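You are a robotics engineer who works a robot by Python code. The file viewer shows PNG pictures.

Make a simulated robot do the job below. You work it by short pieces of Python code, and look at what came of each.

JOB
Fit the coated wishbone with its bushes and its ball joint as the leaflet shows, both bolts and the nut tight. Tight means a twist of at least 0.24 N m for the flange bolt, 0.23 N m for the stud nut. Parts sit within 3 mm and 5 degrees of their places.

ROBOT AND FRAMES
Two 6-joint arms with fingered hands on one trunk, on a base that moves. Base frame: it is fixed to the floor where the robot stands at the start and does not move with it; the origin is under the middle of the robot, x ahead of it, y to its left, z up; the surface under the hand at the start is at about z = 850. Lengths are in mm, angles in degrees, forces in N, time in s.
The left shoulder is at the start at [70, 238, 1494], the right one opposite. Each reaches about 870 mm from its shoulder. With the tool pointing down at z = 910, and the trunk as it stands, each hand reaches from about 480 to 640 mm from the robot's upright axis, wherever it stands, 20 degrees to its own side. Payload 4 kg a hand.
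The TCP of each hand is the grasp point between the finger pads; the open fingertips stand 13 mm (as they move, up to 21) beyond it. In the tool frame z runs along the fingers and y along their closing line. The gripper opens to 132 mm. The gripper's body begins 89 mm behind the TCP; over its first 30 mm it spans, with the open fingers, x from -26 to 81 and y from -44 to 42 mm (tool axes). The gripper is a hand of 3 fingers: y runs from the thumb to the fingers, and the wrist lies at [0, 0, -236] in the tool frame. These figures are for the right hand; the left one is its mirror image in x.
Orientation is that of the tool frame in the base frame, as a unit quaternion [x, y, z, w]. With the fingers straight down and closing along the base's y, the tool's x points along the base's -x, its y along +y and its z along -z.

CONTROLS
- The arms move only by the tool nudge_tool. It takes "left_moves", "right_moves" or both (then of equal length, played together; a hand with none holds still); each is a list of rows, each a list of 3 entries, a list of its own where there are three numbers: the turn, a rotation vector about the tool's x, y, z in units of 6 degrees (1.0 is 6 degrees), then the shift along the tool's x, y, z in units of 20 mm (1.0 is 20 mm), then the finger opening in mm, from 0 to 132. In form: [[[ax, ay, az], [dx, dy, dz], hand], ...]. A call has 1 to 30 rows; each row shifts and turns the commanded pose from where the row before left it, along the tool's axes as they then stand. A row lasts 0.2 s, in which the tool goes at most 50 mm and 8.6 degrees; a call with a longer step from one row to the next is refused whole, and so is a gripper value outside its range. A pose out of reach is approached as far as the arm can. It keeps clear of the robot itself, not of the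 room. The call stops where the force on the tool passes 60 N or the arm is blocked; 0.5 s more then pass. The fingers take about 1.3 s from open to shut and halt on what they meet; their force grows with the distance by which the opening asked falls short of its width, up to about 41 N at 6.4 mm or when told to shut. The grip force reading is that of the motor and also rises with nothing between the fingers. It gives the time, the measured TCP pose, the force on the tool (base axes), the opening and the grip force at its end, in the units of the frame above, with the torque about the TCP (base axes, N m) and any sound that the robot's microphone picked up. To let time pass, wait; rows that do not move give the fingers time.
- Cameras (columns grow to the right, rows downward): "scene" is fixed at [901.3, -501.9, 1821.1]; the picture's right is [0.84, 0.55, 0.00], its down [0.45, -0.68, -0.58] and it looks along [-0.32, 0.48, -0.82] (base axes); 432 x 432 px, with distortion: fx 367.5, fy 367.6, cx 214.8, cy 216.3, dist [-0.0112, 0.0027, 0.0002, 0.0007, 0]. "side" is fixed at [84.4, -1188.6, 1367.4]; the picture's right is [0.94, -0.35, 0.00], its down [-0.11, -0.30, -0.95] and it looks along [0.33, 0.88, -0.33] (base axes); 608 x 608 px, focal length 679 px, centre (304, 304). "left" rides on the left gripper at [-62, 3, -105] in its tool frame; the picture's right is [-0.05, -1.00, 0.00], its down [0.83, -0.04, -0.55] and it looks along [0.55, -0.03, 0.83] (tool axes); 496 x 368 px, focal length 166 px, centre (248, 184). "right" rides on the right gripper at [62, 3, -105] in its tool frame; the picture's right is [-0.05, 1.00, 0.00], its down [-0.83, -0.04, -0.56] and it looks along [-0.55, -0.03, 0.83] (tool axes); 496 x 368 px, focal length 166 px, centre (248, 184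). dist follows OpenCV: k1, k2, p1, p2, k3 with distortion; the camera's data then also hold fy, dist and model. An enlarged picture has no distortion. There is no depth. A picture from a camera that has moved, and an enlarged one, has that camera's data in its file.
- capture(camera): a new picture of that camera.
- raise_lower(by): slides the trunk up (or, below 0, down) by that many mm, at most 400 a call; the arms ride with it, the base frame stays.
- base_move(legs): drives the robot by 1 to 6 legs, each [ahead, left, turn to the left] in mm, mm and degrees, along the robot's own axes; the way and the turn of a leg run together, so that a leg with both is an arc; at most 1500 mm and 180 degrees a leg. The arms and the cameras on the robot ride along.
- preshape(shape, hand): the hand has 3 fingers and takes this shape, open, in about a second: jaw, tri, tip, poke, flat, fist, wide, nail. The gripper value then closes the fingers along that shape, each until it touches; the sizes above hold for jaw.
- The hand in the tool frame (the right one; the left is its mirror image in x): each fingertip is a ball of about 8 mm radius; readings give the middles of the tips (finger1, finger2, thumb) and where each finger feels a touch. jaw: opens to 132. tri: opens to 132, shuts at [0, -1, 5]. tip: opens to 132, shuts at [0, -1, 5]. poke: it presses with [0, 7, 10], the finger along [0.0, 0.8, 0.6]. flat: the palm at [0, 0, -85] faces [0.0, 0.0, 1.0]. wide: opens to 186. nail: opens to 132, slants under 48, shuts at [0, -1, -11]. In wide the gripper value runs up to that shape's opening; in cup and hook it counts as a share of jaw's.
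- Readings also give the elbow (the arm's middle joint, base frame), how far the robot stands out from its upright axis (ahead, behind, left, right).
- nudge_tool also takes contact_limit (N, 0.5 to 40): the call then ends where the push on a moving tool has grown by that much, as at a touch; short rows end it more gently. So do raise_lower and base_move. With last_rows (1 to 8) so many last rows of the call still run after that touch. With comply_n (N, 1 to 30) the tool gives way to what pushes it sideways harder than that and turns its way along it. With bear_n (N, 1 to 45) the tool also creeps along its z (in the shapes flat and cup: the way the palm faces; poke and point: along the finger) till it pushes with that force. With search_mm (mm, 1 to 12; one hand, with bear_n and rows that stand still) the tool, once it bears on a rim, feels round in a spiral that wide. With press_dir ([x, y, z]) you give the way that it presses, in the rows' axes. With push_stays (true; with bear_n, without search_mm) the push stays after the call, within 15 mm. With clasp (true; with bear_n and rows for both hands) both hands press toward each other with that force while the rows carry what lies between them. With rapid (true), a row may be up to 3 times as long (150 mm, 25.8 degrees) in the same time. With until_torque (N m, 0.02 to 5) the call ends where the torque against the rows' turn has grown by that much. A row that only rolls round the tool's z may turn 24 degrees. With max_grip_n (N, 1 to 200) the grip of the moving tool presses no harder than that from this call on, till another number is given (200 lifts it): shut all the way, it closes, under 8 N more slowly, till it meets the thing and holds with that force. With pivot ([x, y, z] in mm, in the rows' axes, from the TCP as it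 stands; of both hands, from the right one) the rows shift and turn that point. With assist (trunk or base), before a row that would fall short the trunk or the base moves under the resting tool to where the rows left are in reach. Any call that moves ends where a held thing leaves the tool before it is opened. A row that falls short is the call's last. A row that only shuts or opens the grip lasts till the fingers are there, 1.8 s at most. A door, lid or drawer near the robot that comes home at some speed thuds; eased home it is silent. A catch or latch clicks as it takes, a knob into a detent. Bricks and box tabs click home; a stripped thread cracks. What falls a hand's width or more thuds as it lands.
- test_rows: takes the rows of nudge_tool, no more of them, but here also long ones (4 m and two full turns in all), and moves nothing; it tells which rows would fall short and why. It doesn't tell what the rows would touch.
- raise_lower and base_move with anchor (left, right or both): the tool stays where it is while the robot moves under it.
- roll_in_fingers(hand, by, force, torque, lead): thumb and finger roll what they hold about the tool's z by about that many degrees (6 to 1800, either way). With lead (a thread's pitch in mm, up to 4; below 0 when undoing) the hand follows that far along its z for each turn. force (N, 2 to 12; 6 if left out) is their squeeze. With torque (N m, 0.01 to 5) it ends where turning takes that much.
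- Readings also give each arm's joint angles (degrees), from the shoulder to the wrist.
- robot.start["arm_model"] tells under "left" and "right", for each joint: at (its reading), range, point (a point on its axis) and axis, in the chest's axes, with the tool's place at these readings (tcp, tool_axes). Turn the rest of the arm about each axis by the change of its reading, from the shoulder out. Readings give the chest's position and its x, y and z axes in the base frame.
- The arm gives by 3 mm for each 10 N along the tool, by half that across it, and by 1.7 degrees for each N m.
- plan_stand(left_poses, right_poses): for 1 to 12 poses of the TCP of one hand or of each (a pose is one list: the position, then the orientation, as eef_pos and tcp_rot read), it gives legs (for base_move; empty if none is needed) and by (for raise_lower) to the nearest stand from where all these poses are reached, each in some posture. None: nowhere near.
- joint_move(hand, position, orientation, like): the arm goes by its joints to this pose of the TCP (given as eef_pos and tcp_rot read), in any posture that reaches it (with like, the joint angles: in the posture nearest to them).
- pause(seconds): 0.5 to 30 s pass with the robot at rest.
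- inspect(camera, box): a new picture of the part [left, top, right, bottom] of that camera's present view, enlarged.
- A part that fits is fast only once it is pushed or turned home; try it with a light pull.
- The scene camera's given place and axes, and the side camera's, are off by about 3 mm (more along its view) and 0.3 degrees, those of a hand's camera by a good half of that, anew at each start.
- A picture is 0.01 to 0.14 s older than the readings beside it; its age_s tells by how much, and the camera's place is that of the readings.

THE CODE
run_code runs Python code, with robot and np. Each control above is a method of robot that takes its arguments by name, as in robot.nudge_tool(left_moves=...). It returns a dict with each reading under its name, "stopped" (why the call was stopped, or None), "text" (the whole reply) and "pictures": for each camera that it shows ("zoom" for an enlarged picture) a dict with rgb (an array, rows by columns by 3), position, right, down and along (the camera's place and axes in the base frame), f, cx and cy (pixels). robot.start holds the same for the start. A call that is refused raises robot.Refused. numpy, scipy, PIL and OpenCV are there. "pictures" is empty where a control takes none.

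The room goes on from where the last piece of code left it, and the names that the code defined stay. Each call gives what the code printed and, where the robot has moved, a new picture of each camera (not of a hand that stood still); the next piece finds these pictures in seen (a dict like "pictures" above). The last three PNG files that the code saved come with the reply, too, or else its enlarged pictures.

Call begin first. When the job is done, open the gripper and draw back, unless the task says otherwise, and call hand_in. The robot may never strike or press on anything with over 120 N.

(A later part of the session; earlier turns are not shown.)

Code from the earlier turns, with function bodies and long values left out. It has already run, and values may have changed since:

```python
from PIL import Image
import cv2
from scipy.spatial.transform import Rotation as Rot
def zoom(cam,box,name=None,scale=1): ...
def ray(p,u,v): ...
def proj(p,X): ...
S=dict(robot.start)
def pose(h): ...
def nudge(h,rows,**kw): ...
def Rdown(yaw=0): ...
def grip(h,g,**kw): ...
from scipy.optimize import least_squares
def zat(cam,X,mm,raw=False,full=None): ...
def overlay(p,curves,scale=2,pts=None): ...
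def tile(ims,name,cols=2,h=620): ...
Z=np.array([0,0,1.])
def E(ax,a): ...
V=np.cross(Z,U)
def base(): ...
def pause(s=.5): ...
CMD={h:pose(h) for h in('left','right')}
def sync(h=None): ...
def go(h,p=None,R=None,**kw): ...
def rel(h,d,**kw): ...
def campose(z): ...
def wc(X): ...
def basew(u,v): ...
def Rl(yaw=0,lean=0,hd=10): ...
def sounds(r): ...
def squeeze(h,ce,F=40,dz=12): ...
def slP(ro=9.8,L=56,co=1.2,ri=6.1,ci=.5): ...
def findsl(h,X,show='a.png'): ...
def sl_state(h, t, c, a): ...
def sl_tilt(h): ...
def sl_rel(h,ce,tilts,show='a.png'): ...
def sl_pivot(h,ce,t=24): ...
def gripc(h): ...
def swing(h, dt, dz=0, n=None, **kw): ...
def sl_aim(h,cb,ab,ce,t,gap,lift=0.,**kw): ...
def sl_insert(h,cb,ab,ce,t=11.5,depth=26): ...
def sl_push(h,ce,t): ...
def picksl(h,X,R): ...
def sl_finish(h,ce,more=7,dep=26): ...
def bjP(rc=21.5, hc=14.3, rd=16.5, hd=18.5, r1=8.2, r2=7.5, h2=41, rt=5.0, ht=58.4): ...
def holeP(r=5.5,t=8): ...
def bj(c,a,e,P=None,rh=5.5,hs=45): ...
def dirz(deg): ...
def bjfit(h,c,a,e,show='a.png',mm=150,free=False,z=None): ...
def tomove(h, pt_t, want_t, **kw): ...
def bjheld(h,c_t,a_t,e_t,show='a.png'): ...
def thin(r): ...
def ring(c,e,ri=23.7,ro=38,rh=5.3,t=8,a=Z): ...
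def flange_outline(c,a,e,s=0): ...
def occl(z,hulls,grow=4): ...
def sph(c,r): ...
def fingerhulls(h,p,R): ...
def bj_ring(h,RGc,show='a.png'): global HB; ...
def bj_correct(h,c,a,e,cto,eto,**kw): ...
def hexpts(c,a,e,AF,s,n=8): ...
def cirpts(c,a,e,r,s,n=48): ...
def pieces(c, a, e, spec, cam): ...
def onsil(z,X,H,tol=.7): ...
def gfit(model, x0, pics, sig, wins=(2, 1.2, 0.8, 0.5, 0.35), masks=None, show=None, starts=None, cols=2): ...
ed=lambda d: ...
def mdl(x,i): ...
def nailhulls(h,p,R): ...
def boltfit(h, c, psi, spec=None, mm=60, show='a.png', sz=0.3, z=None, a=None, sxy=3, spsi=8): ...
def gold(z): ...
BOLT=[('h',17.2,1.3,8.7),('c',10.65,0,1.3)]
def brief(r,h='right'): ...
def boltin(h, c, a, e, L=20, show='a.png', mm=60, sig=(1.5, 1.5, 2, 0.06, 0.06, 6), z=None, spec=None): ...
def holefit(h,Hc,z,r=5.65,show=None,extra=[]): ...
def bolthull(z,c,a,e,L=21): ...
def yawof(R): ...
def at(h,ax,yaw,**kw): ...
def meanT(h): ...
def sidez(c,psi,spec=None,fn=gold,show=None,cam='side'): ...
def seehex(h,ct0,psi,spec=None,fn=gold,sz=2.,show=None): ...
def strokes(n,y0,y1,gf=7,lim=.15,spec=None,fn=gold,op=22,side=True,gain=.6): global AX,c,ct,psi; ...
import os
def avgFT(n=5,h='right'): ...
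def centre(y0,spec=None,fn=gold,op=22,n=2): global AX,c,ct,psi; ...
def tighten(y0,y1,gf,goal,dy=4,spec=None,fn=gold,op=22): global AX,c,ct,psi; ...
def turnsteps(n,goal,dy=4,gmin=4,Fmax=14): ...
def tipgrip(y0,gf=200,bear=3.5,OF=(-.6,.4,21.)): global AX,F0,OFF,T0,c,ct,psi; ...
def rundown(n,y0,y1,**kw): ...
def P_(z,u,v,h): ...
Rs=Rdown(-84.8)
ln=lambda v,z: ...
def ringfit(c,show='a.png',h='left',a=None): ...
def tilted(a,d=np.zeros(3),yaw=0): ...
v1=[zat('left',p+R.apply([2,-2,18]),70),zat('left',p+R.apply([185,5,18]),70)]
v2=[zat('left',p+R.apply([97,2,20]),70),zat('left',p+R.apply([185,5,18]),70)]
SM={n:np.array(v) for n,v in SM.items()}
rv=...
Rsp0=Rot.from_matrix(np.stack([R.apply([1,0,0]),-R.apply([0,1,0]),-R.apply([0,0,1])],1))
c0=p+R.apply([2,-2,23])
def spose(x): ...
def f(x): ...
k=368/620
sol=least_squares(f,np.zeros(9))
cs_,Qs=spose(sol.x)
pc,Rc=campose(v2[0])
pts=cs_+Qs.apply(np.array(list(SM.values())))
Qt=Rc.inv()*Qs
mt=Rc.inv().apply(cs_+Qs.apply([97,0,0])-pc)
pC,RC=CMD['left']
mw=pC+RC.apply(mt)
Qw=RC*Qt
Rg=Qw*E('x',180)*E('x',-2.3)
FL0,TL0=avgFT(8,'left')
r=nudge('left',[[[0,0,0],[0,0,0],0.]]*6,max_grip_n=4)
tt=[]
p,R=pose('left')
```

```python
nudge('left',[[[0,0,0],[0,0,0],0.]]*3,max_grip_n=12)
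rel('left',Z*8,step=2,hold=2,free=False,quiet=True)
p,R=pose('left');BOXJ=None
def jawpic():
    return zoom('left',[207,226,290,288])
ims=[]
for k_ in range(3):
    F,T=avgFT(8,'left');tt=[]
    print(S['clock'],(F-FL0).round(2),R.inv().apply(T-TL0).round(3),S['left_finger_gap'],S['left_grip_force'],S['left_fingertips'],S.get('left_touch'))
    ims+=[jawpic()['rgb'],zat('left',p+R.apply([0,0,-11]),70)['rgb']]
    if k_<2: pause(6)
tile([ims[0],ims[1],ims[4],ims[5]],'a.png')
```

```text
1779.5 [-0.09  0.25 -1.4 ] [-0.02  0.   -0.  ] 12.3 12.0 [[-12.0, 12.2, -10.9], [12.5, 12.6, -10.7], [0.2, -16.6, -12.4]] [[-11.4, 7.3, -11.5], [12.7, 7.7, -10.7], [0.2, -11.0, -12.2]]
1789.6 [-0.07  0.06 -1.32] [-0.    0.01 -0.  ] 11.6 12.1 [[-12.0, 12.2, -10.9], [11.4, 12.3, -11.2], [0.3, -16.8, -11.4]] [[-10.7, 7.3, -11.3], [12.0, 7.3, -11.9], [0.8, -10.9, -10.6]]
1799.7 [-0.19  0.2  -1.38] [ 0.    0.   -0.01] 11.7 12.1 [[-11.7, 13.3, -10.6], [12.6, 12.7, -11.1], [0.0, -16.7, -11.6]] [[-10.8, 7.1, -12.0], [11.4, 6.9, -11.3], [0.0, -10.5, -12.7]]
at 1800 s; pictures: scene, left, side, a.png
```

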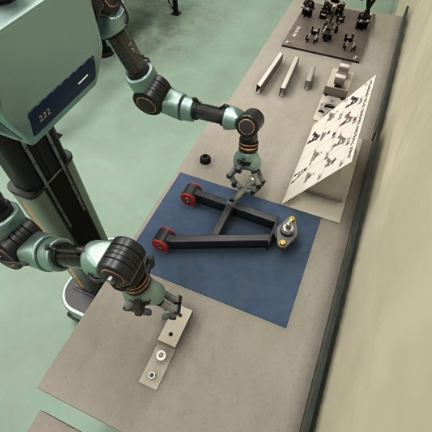

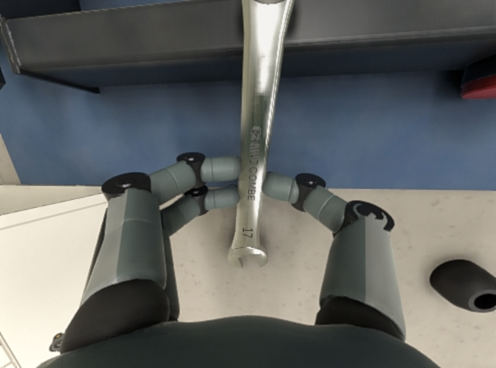

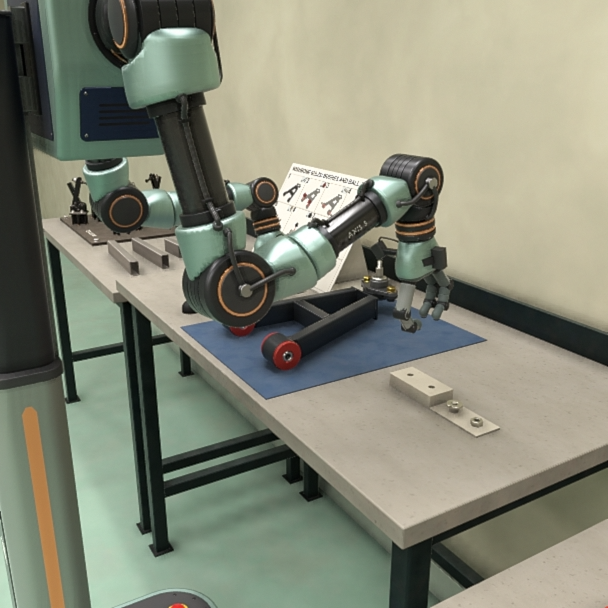

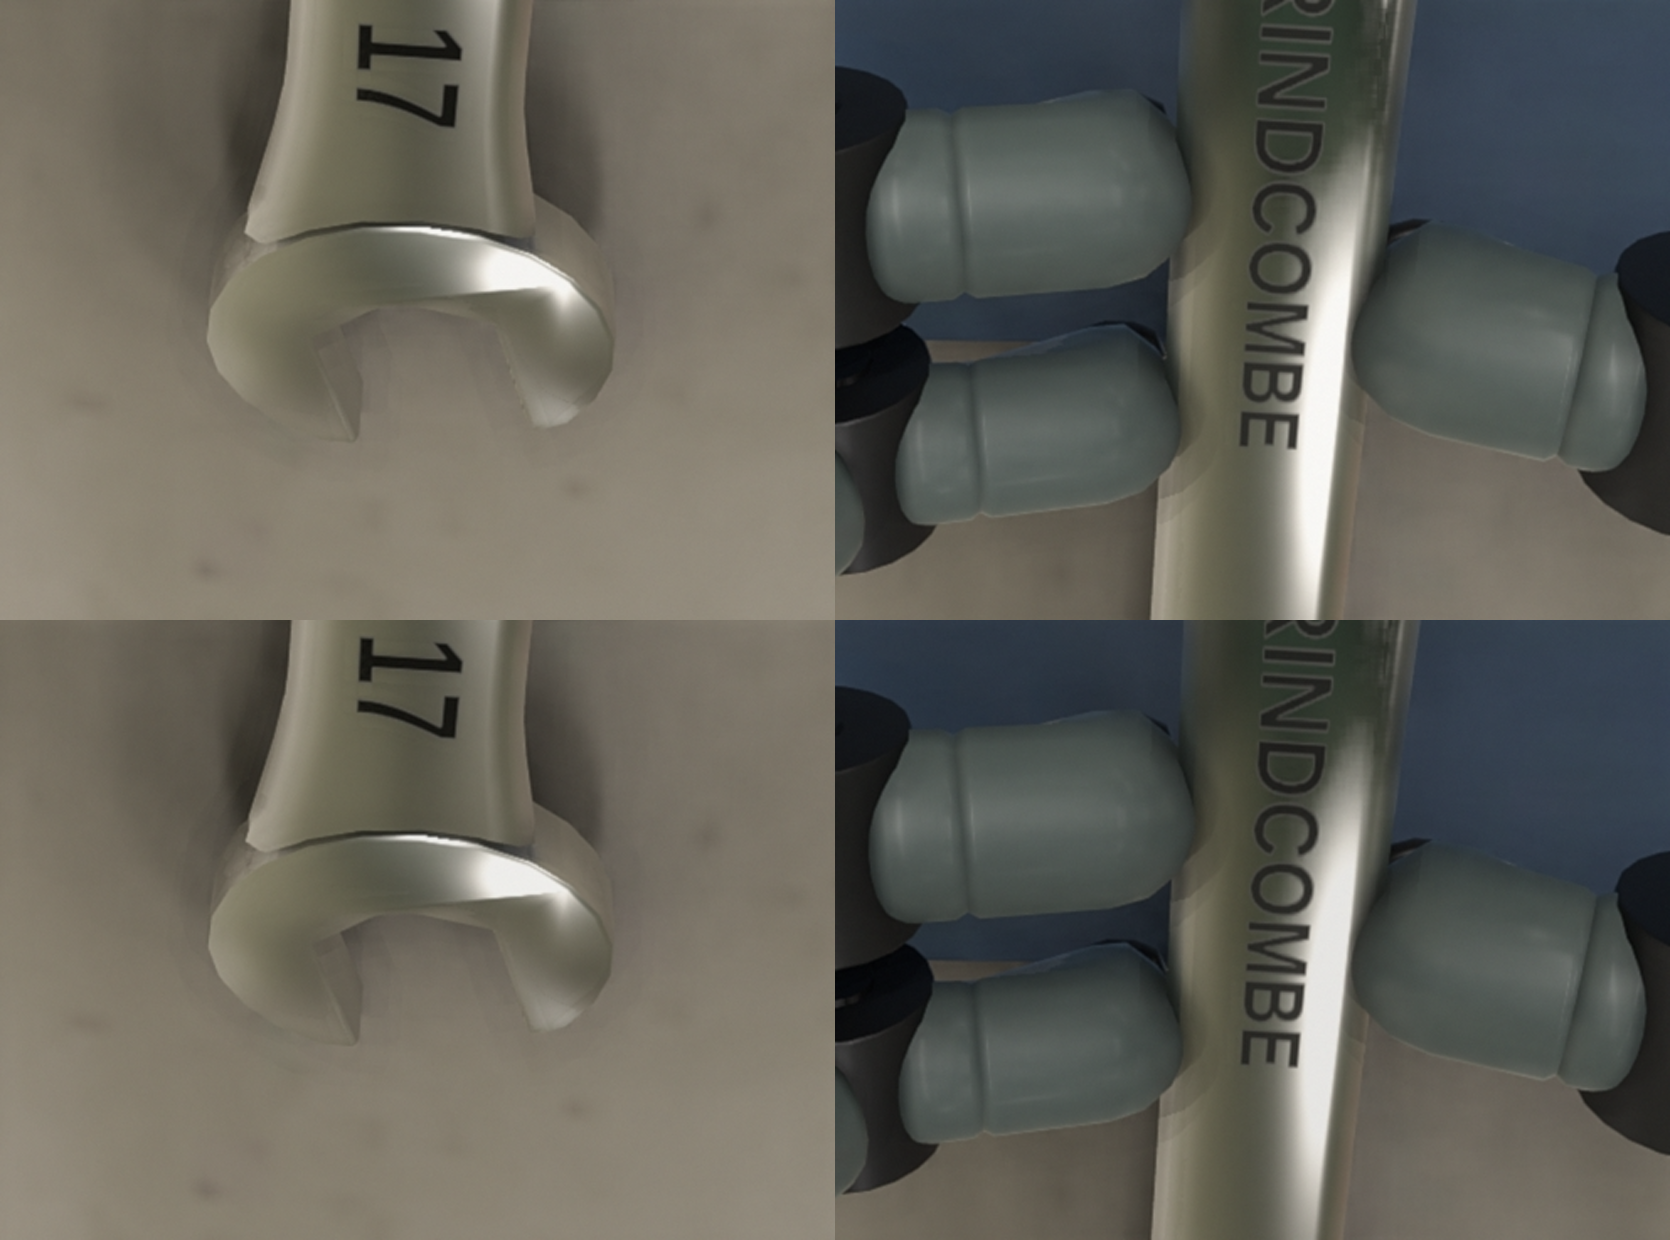

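```python
rel('left',-Z*7.5,step=1.5,hold=2,free=False,quiet=True);F,T=avgFT(3,'left');print(F-FL0)
nudge('left',[[[0,0,0],[0,0,0],0.]]*3,max_grip_n=2)
for g in(18,22,28): grip('left',g)
R=CMD['left'][1];rel('left',R.apply([4.5,0,0]),step=2,hold=3,free=False,quiet=True)
j0=jawpic()
r=nudge('left',[[[0,0,0],[0,0,0],0.]]*6,max_grip_n=4)
tt=[]
for i in range(4): pause(.5);tt.append(S['left_touch'])
print(np.mean(tt,0),S['left_fingertips'])
nudge('left',[[[0,0,0],[0,0,0],0.]]*3,max_grip_n=10)
rel('left',Z*8,step=2,hold=2,free=False,quiet=True)
ims=[]
for k_ in range(3):
    F,T=avgFT(8,'left')
    print(S['clock'],(F-FL0).round(2),R.inv().apply(T-TL0).round(3),S['left_finger_gap'],S['left_grip_force'],S['left_fingertips'],S.get('left_touch'))
    ims+=[jawpic()['rgb'],zat('left',pose('left')[0]+R.apply([0,0,-11]),70)['rgb']]
    if k_<2: pause(6)
def shiftof(a,b,box):
    l,t,r_,b_=box;A=cv2.cvtColor(a.astype(np.uint8),cv2.COLOR_RGB2GRAY);B=cv2.cvtColor(b.astype(np.uint8),cv2.COLOR_RGB2GRAY)
    m=cv2.matchTemplate(B,A[t:b_,l:r_],cv2.TM_CCOEFF_NORMED);y,x=np.unravel_index(m.argmax(),m.shape);return x-l,y-t,round(float(m.max()),2)
print([shiftof(ims[0],ims[i],(110,110,380,270)) for i in(2,4)])
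tile([ims[0],ims[1],ims[4],ims[5]],'a.png')
```

```text
[-0.06  0.09 -0.96]
[[-11.93   6.87 -11.98]
 [ 11.12   6.78 -12.03]
 [  0.17 -11.12 -12.1 ]] [[-11.9, 14.0, -10.7], [12.4, 14.2, -10.8], [0.4, -18.4, -13.0]]
1817.4 [-0.02  0.1  -1.35] [ 0.01  0.01 -0.01] 13.3 9.8 [[-11.9, 14.0, -10.7], [12.0, 14.0, -11.0], [0.3, -16.7, -12.1]] [[-11.4, 8.0, -10.6], [12.0, 7.9, -11.1], [-0.5, -9.6, -11.7]]
1827.5 [-0.06  0.12 -1.4 ] [ 0.01  0.   -0.01] 12.7 10.3 [[-11.7, 12.7, -10.7], [11.6, 13.8, -11.1], [-0.3, -16.3, -12.1]] [[-12.2, 6.8, -11.1], [11.6, 6.6, -10.7], [0.1, -9.7, -11.4]]
1837.5 [-0.04  0.23 -1.39] [ 0.01 -0.   -0.01] 12.4 10.0 [[-12.3, 14.2, -10.5], [11.6, 13.8, -11.1], [-0.3, -16.3, -12.1]] [[-12.3, 9.0, -11.0], [11.4, 7.0, -10.7], [0.4, -10.3, -12.2]]
[(np.int64(2), np.int64(-7), 0.92), (np.int64(3), np.int64(-2), 0.99)]
at 1838 s; pictures: scene, left, side, a.png
```

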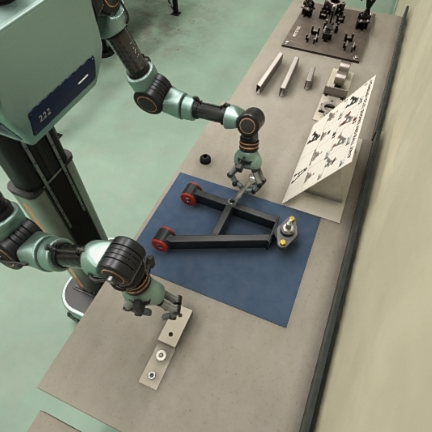

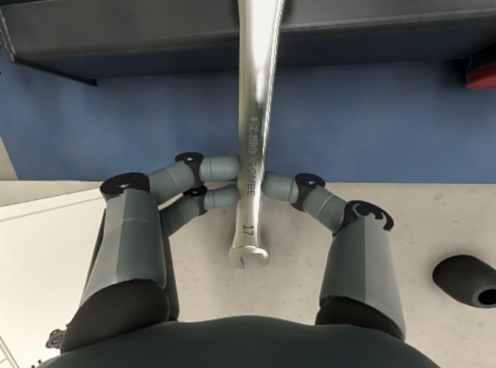

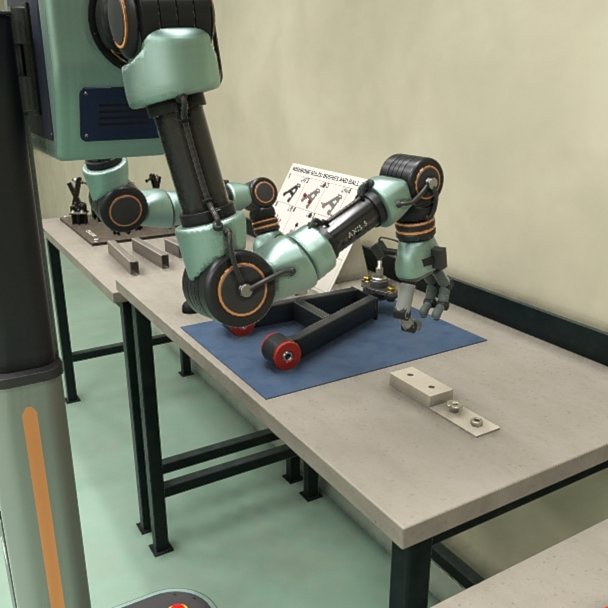

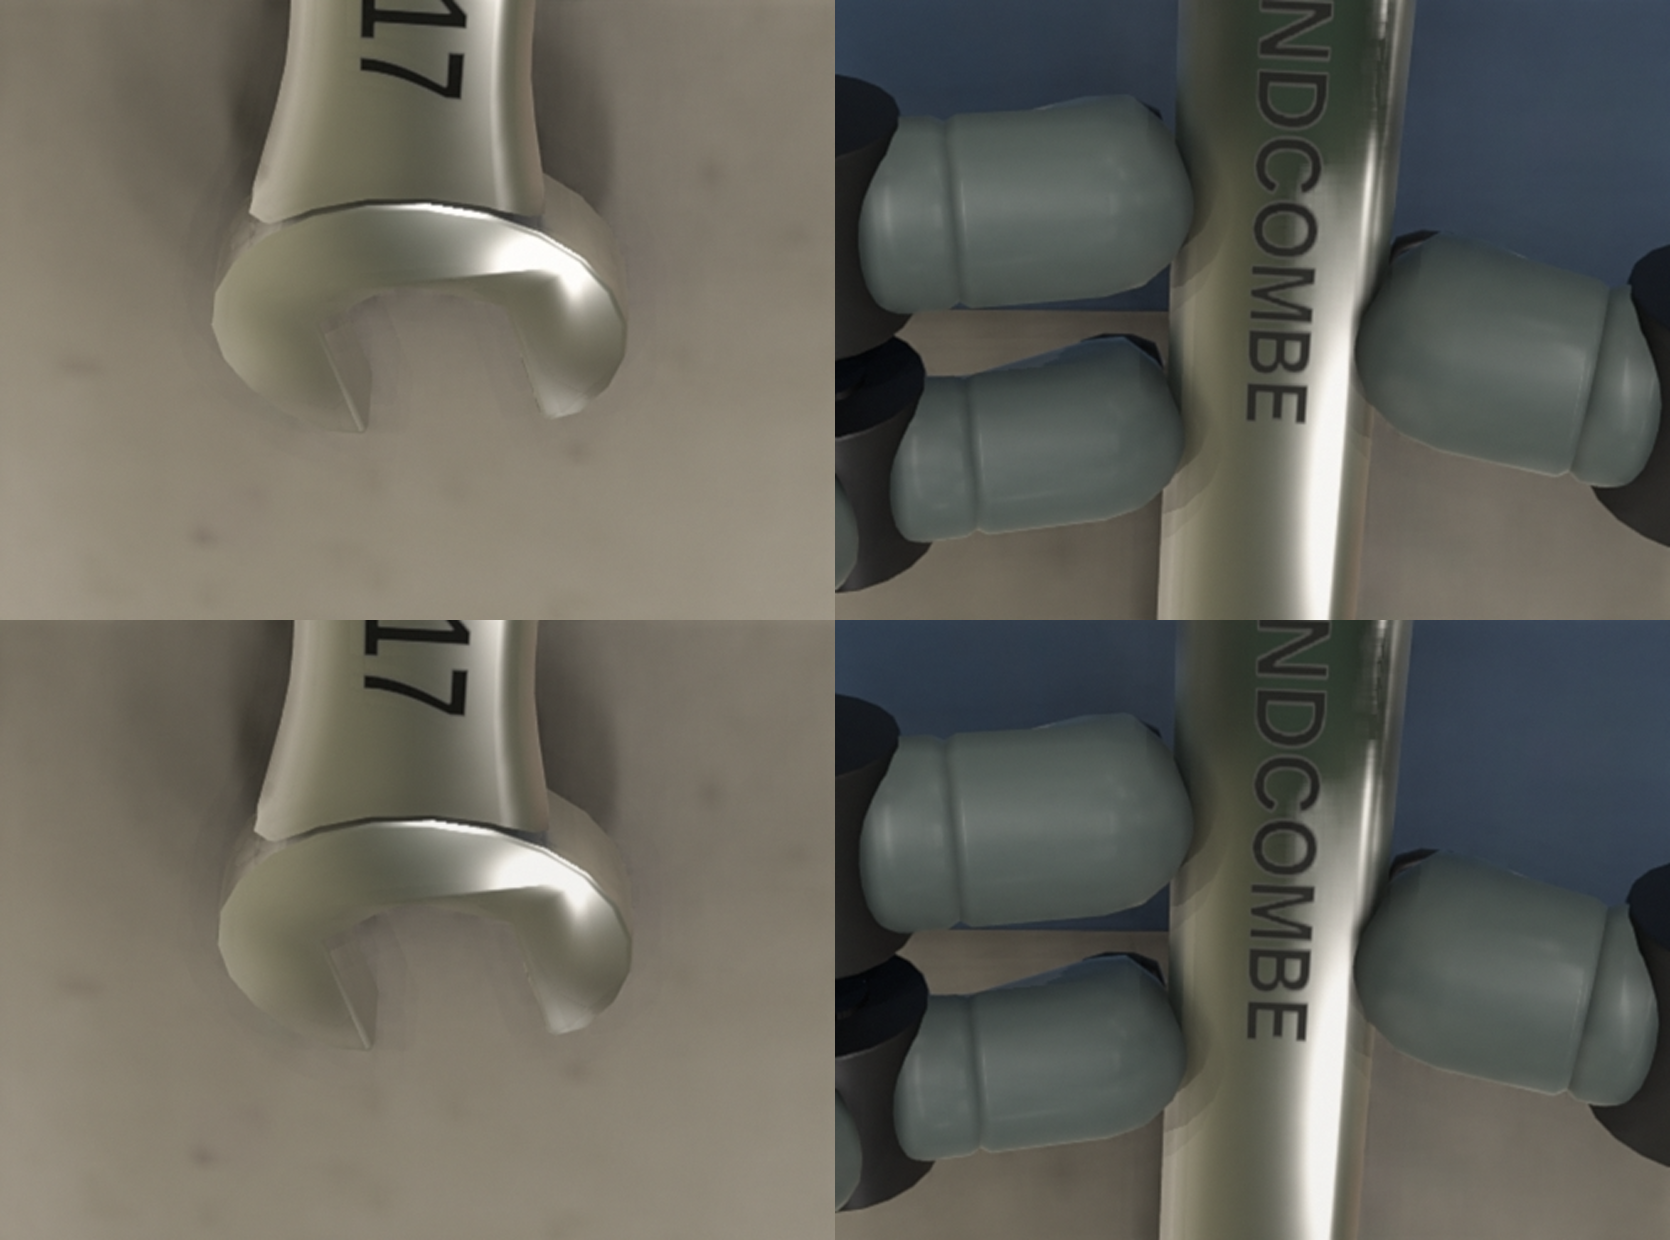

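```python
PROP=dict(p=pose('left')[0]-Z*8,R=pose('left')[1])
sync('left');rel('left',Z*25,step=8,quiet=True)
go('left',CMD['left'][0]*[1,1,0]+[0,0,935],Rs,step=10,astep=4,quiet=True)
basew(-250,-205);print(wc(pose('left')[0]),S['left_finger_gap'])
JT=np.array([83.8,-4.4,-11.5])
def sp_pose(jc,jawdir,Qt=None):
    # hand pose that puts the jaw centre at jc (mid-plane), mouth pointing along jawdir
    R=Rdown(jawdir-15+180)*(Qt or Rot.identity()).inv();return jc-R.apply(JT),R
NB=np.array([761.5,61.4,909.9]);FB=np.array([747.7,150.1,909.9])
p,R=sp_pose(NB+Z*35-ed(54)*45,54)
go('left',p,R,step=15,astep=5,hold=2);print(S['left_joint angles'])
zj=zat('left',NB+Z*25-ed(54)*35,130)
tile([zj['rgb'],zat('side',NB,60)['rgb'],zat('scene',NB,120)['rgb']],'a.png')
```

```text
base [225.4, -255.2, 9.6] None [229.1, -255.5, 1425.4]
[245.64  35.18  53.  ] 12.4
Traceback (most recent call last):
  File "code169", line 11, in <module>
    go('left',p,R,step=15,astep=5,hold=2);print(S['left_joint angles'])
    ~~^^^^^^^^^^^^^^^^^^^^^^^^^^^^^^^^^^^
  File "code22", line 29, in go
    if not ok: raise Exception(t)
               ^^^^^^^^^^^^^^^^^^
Exception: left hand would fall short: row 6, 7, 8 (row 6: the arm would meet the robot's body; short by 11.0 mm and 6.0 degrees; no clear posture reaches the last pose from here; it does with the base -100.0 mm ahead and 0.0 to the left; it does with the tool turned by [-12.0, -9.0, 0.0] degrees about the base axes; with assist the robot looks for a place from which the rows are in reach)
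at 1843 s; pictures: scene, right, left, side
```

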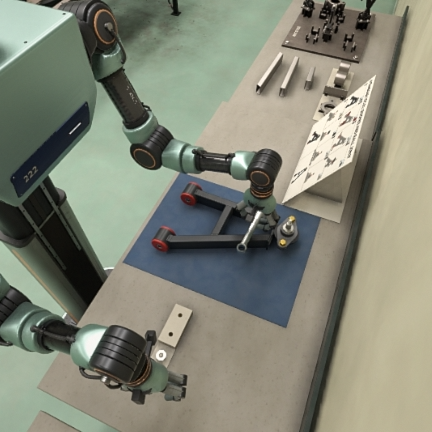

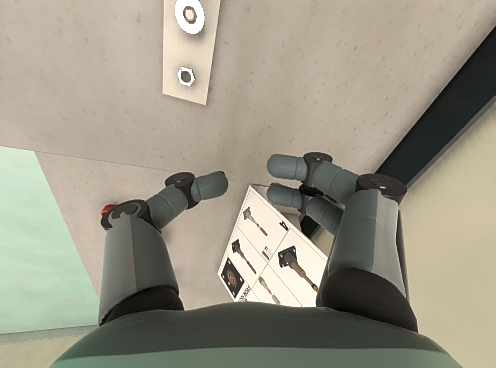

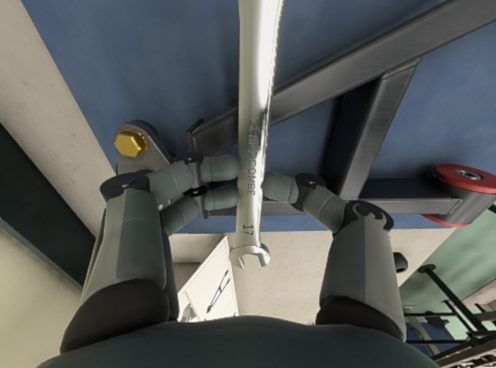

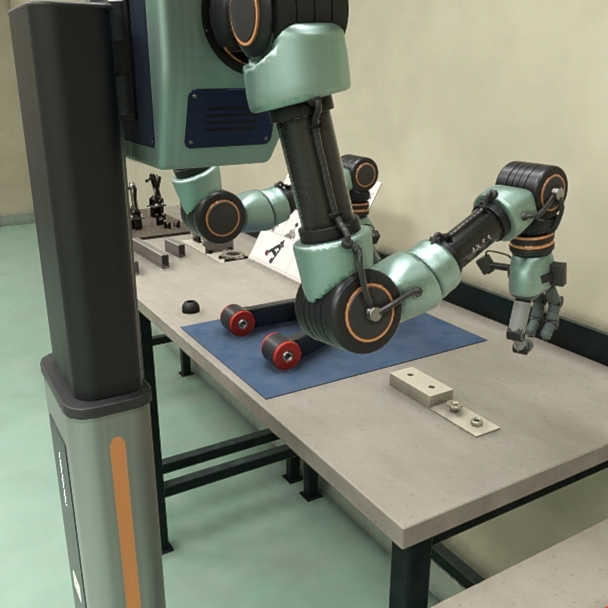

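```python
rel('left',V*45+Z*10,quiet=True,step=15)
basew(-265,-250);b,hd=base()
go('right',(b+E('z',hd).apply([640,-230,0]))*[1,1,0]+[0,0,1020],Rl(-70,15,hd),step=30,quiet=True);print(S['right_elbow'])
p,R=sp_pose(NB+Z*35-ed(54)*40,54)
go('left',p,R,step=15,astep=5,hold=2);print(S['left_joint angles'])
zj=zat('left',NB+Z*25-ed(54)*30,130)
tile([zj['rgb'],zat('side',NB,60)['rgb'],zat('scene',NB,120)['rgb']],'a.png')
```

```text
base [214.2, -307.0, 9.7] None [219.6, -307.6, 1425.2]
[521.0, -491.3, 1170.8]
left t 1851.7 p [675.3 -27.  932.5] z [-0. -0. -1.] y [ 0.63 -0.78  0.  ] F [-0.1, -0.3, -1.8] T [0.0, -0.02, 0.01] gap 12.9 gf 9.8 stop None
   err [-0.33  0.12 -0.9 ] 0.26
[15.1, -6.1, 0.0, 88.5, -5.9, -103.3, -60.3]
at 1852 s; pictures: scene, right, left, side, a.png
```

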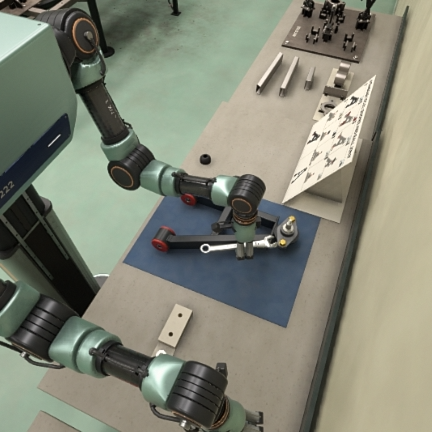

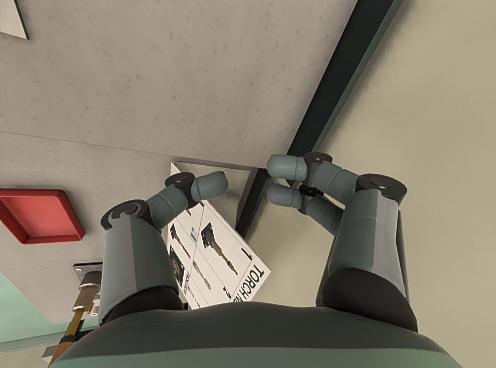

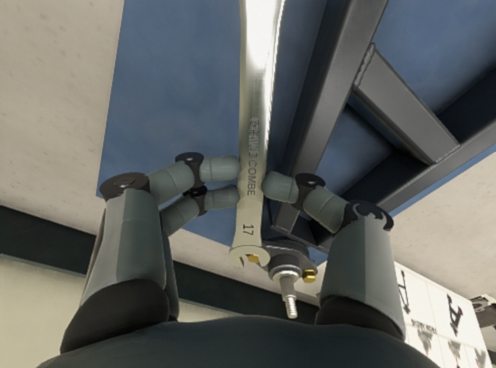

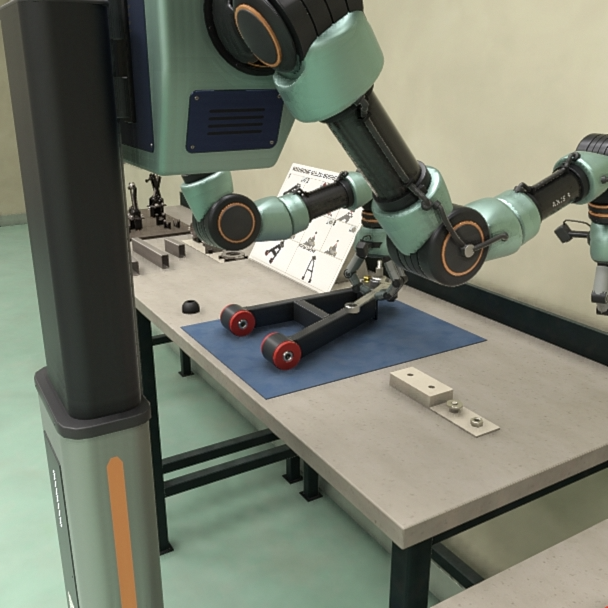

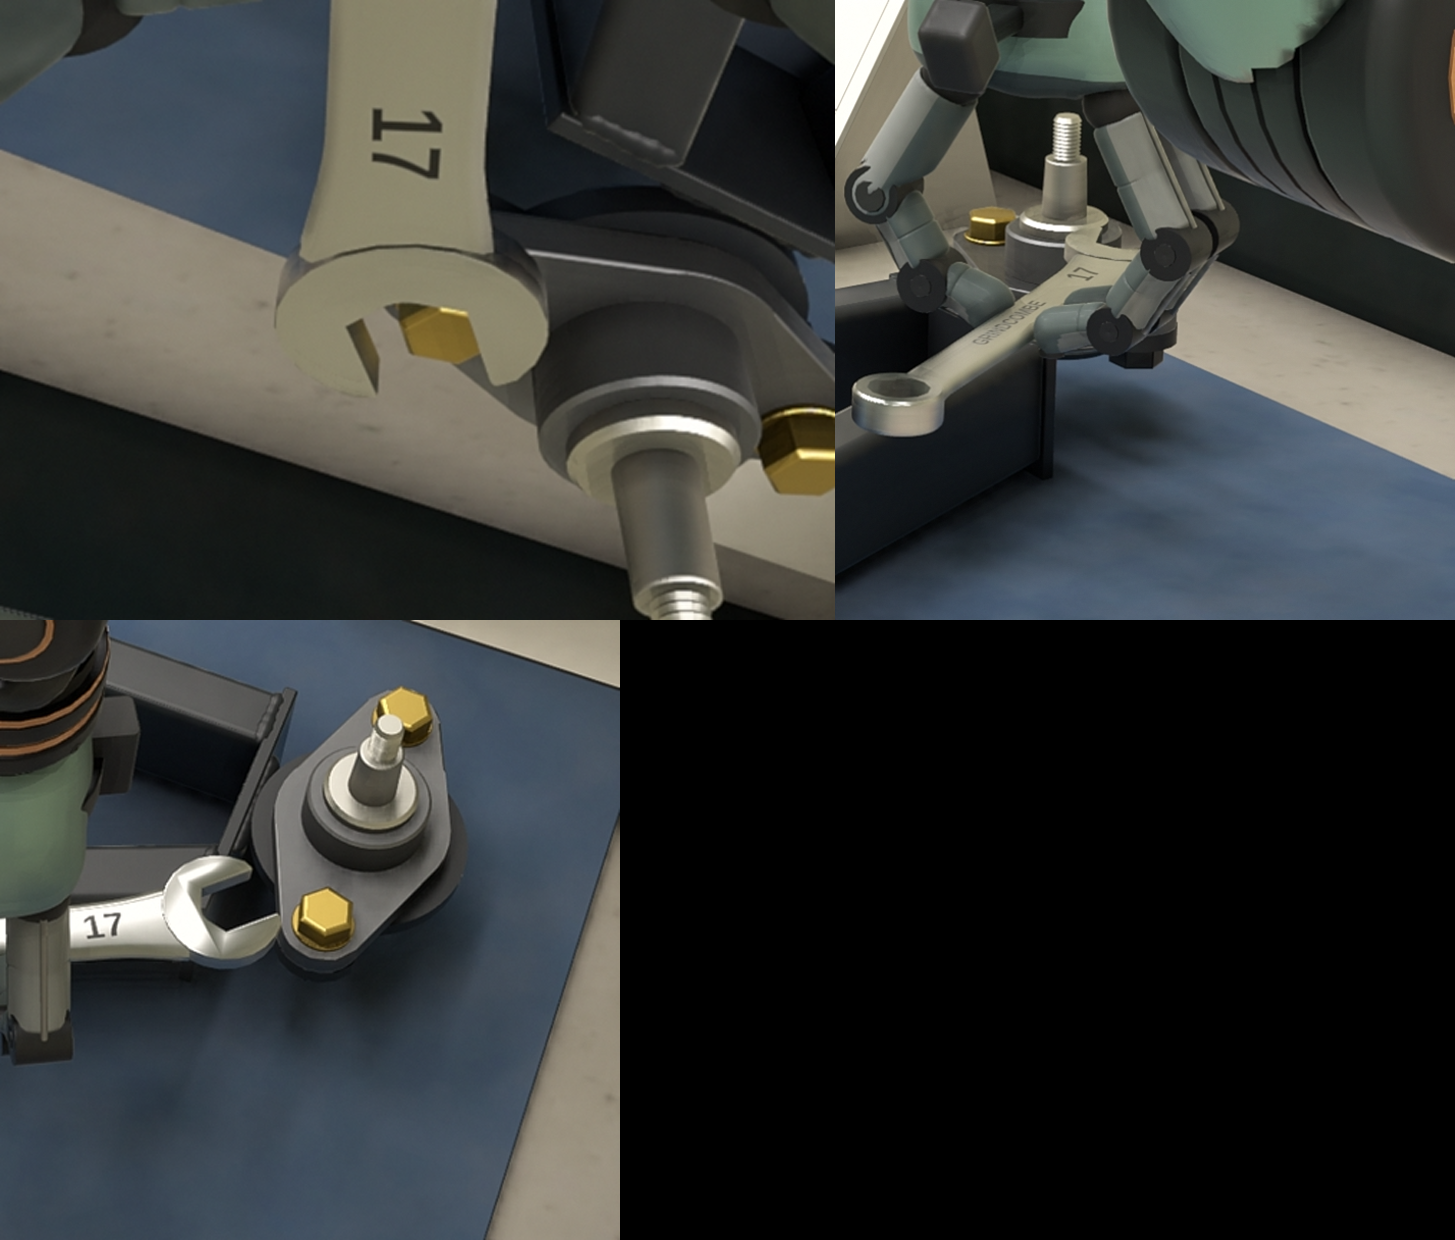

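```python
zsd=zat('side',NB,60);zsc=zat('scene',NB,120);ks=608/620;kc=432/620
def spfit(zh,picks,extra=[],x0=None):
    # spanner in the tool frame: grip point at s0 on the handle axis
    p,R=campose(zh)
    def pose_(x):
        Q=Rot.from_rotvec(x[:3])*E('x',180);g=np.array([0,-1.5+x[4],-11.5+x[5]]);return g-Q.apply([101.5+x[3],0,0]),Q
    def f(x):
        c_,Q=pose_(x);r=[]
        for n,u,v in picks: r+=list((proj(zh,p+R.apply(c_+Q.apply(SM[n])))-np.array([u,v])*k)/1.5)
        for j,(z,kk,pk) in enumerate(extra):
            for n,u,v in pk: r+=list((proj(z,p+R.apply(c_+Q.apply(SM[n]))+x[6+3*j:9+3*j])-np.array([u,v])*kk)/1.5)
        return np.r_[r,x[:3]/.06,x[3]/2,x[4]/.7,x[5]/.6,x[6:]/3]
    s=least_squares(f,np.zeros(6+3*len(extra)));c_,Q=pose_(s.x)
    print('roll,pitch,yaw',np.degrees(s.x[:3]).round(1),s.x[3:].round(1),'res',np.abs(s.fun).max().round(1));return c_,Q
cT,QT=spfit(zj,[('Ltip',377,394),('Rtip',495,385),('Lin',346,322),('Rin',469,309)],[(zsd,ks,[('ring',897-835,387),('Rtip',1117-835,227)]),(zsc,kc,[('Ltip',277,915-620),('Rtip',251,870-620),('Lin',225,932-620),('Rin',201,891-620)])])
JT=cT+QT.apply([185.3,2.9,0]);Qt=QT*E('x',180);print(JT)
p,R=campose(zj);pts=p+R.apply(cT+QT.apply(np.array(list(SM.values()))))
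tile([overlay(zj,[pts]),overlay(zsd,[pts]),overlay(zsc,[pts])],'a.png')
```

```text
roll,pitch,yaw [ 1.4 -0.2  0.2] [ 2.  -2.3  0.3  2.4 -2.3  1.3  3.8  2.8  1. ] res 3.3
[ 81.77  -6.39 -10.96]
at 1852 s; pictures: a.png
```

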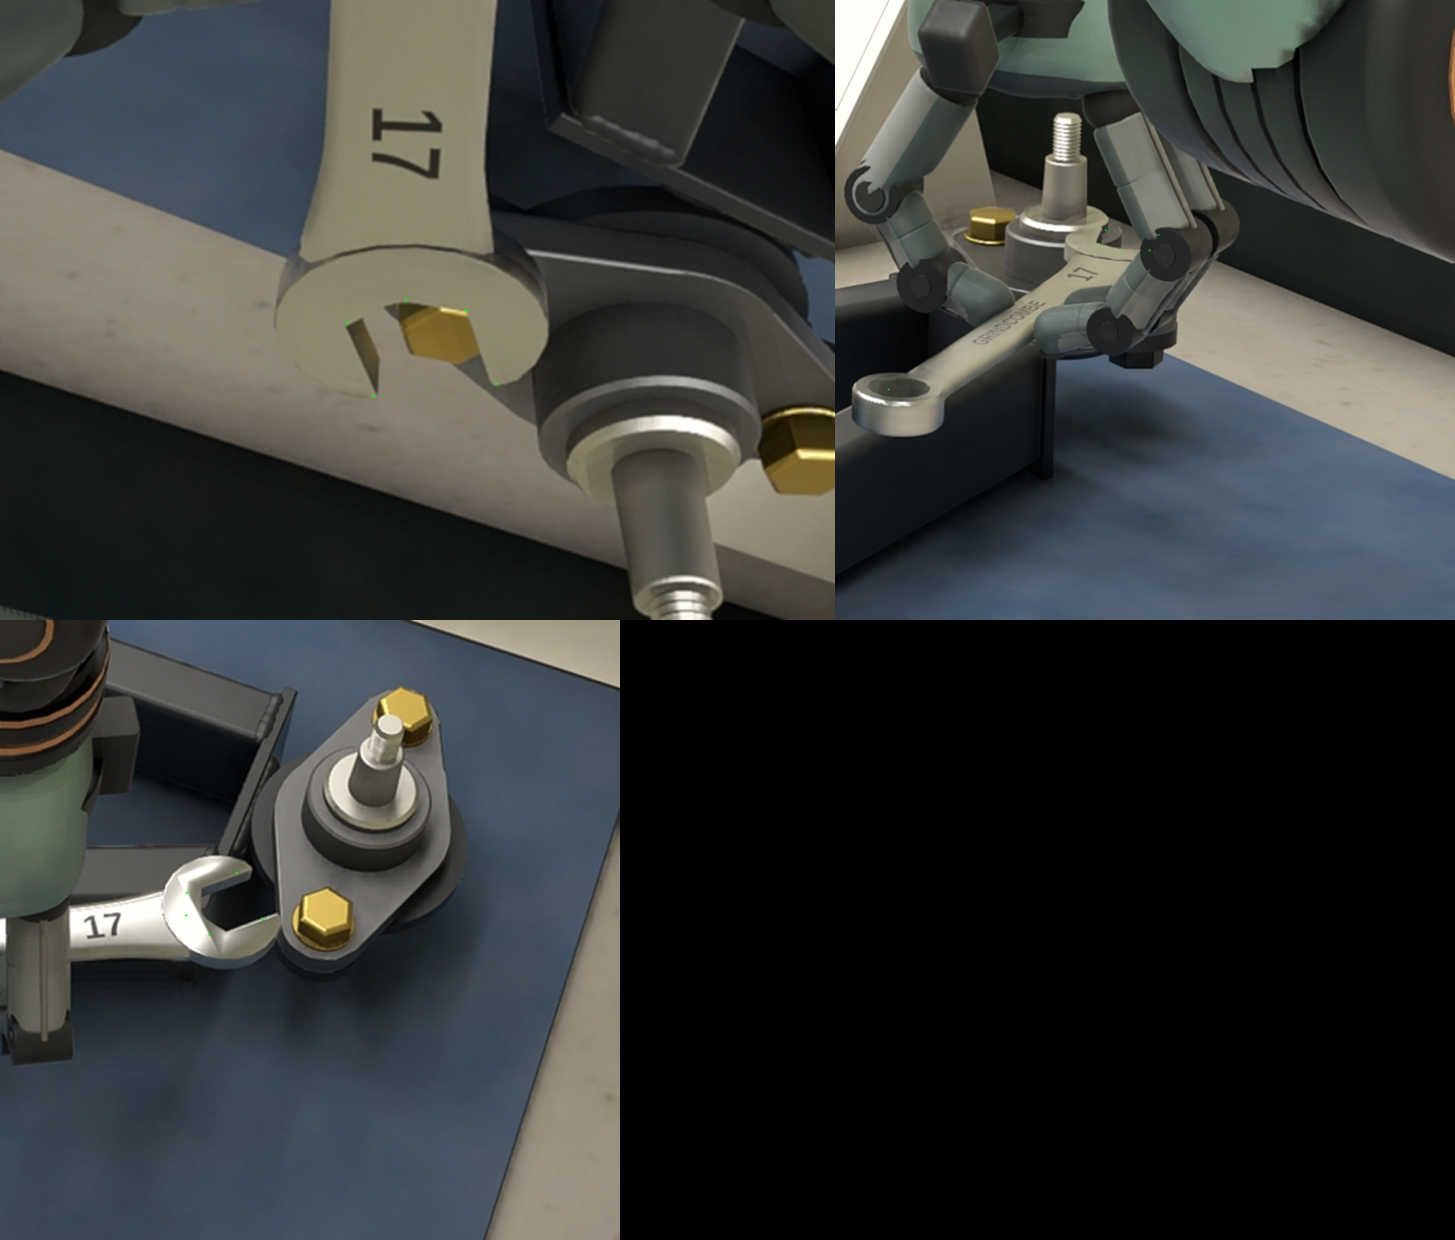

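```python
Qt=E('z',-1.4)*E('x',1.2)
print((Rdown(54-15+180)*Qt.inv()*Qt*E('x',180)).apply([np.cos(np.radians(15)),np.sin(np.radians(15)),0]))
FL0,TL0=avgFT(8,'left')
p,R=sp_pose(NB+Z*18-ed(54)*29,54,Qt);go('left',p,R,step=8,quiet=True)
p,R=sp_pose(NB+Z*7.5-ed(54)*29,54,Qt);go('left',p,R,step=2.5,hold=2,contact_limit=2.5,free=False)
def boltL(c,psi,show='t.png'):
    z=gold(zat('left',c+Z*4-ed(JD)*8,80));p,R=campose(z)
    x=gfit(lambda x,i:(x[:3],Z,ed(x[3]),BOLT),np.r_[c,psi],[z],[3,3,.5,3],wins=(2.5,1.5,.9,.5),show=show,starts=[np.r_[i,j,0,0] for i,j in((0,0),(2,0),(-2,0),(0,2),(0,-2))])
    jw=p+R.apply(JT);d=x[:3]-jw;print('bolt',x,'ahead,left,up of jaw centre',round(d@ed(JD),1),round(d@ed(JD+90),1),round(d[2],1));return x[:3],x[3],d
JD=54;nb,ps,d=boltL(NB,24.)
tile([np.array(Image.open('t.png')),zat('side',NB,60)['rgb'],zat('scene',NB,60)['rgb']],'a.png');os.remove('t.png')
```

```text
[ 0.59  0.81 -0.  ]
left t 1858.3 p [683.1 -16.5 905.9] z [ 0.02 -0.02 -1.  ] y [ 0.61 -0.79  0.03] F [-0.1, 0.4, -1.3] T [0.03, 0.02, 0.01] gap 13.0 gf 9.7 stop None
   err [-0.61  0.69 -0.63] 0.38
score 0.54 [(0.13, 71)]
bolt [765.52  62.62 910.1   22.91] ahead,left,up of jaw centre 31.7 -0.0 -7.1
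at 1858 s; pictures: scene, left, side, a.png
```

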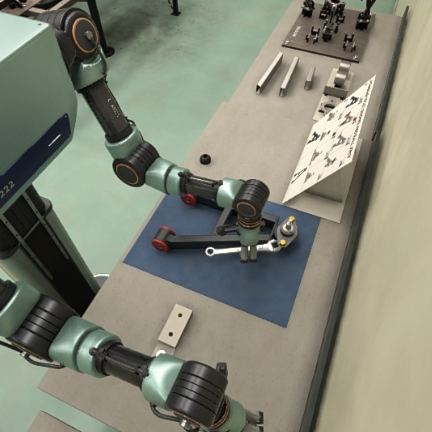

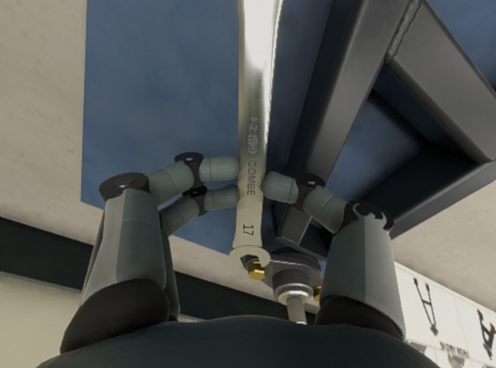

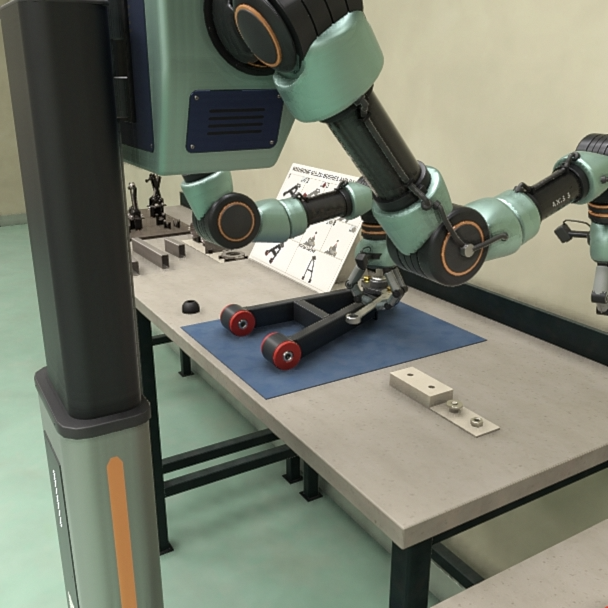

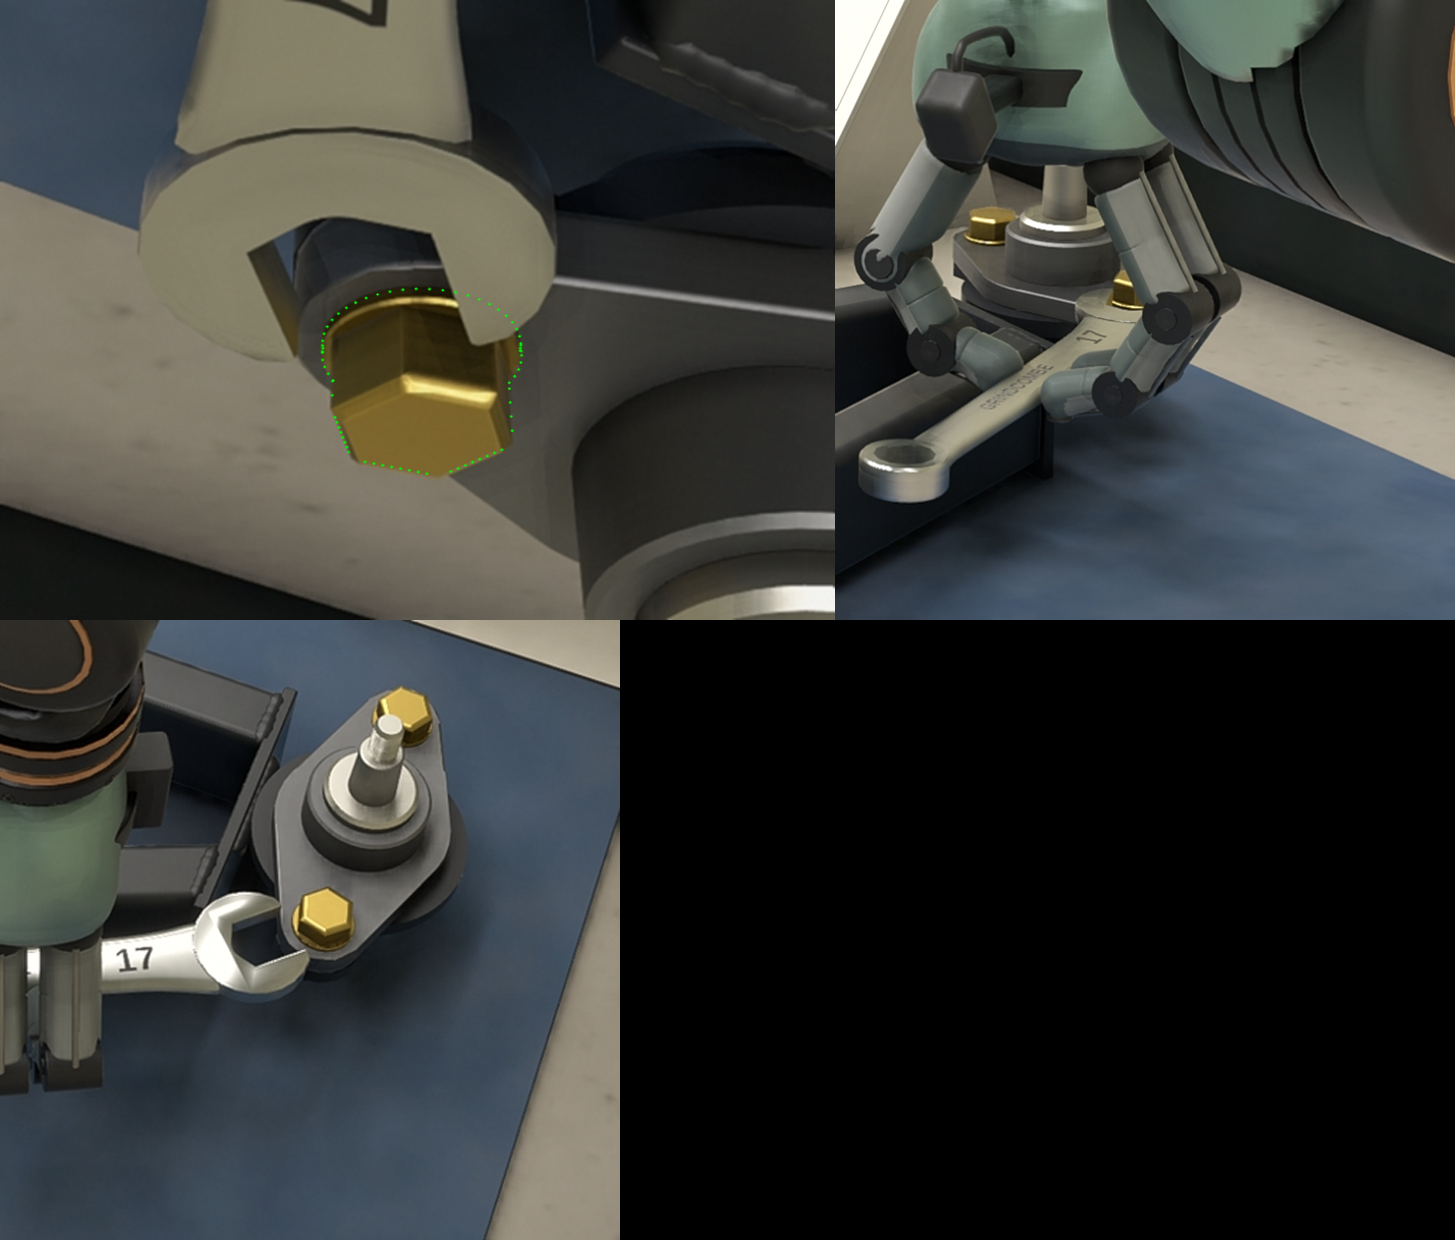

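```python
zh=zat('left',nb+Z*4-ed(JD)*12,80);zsd=zat('side',NB,60);zsc=zat('scene',NB,60)
def crop(z,X,half):
    u,v=proj(z,X);l=int(u-half);t=int(v-half);im=cv2.resize(z['rgb'][t:t+2*half,l:l+2*half].astype(np.uint8),(800,800),interpolation=cv2.INTER_CUBIC);return im,(l,t,2*half/800)
a1,o1=crop(zsc,nb-ed(54)*12+Z*6,70);a2,o2=crop(zsd,nb-ed(54)*12+Z*6,70)
Image.fromarray(np.hstack([a1,a2])).save('a.png');Image.fromarray(cv2.resize(zh['rgb'].astype(np.uint8),None,fx=2,fy=2,interpolation=cv2.INTER_CUBIC)).save('b.png')
```

```text
at 1858 s; pictures: a.png, b.png
```

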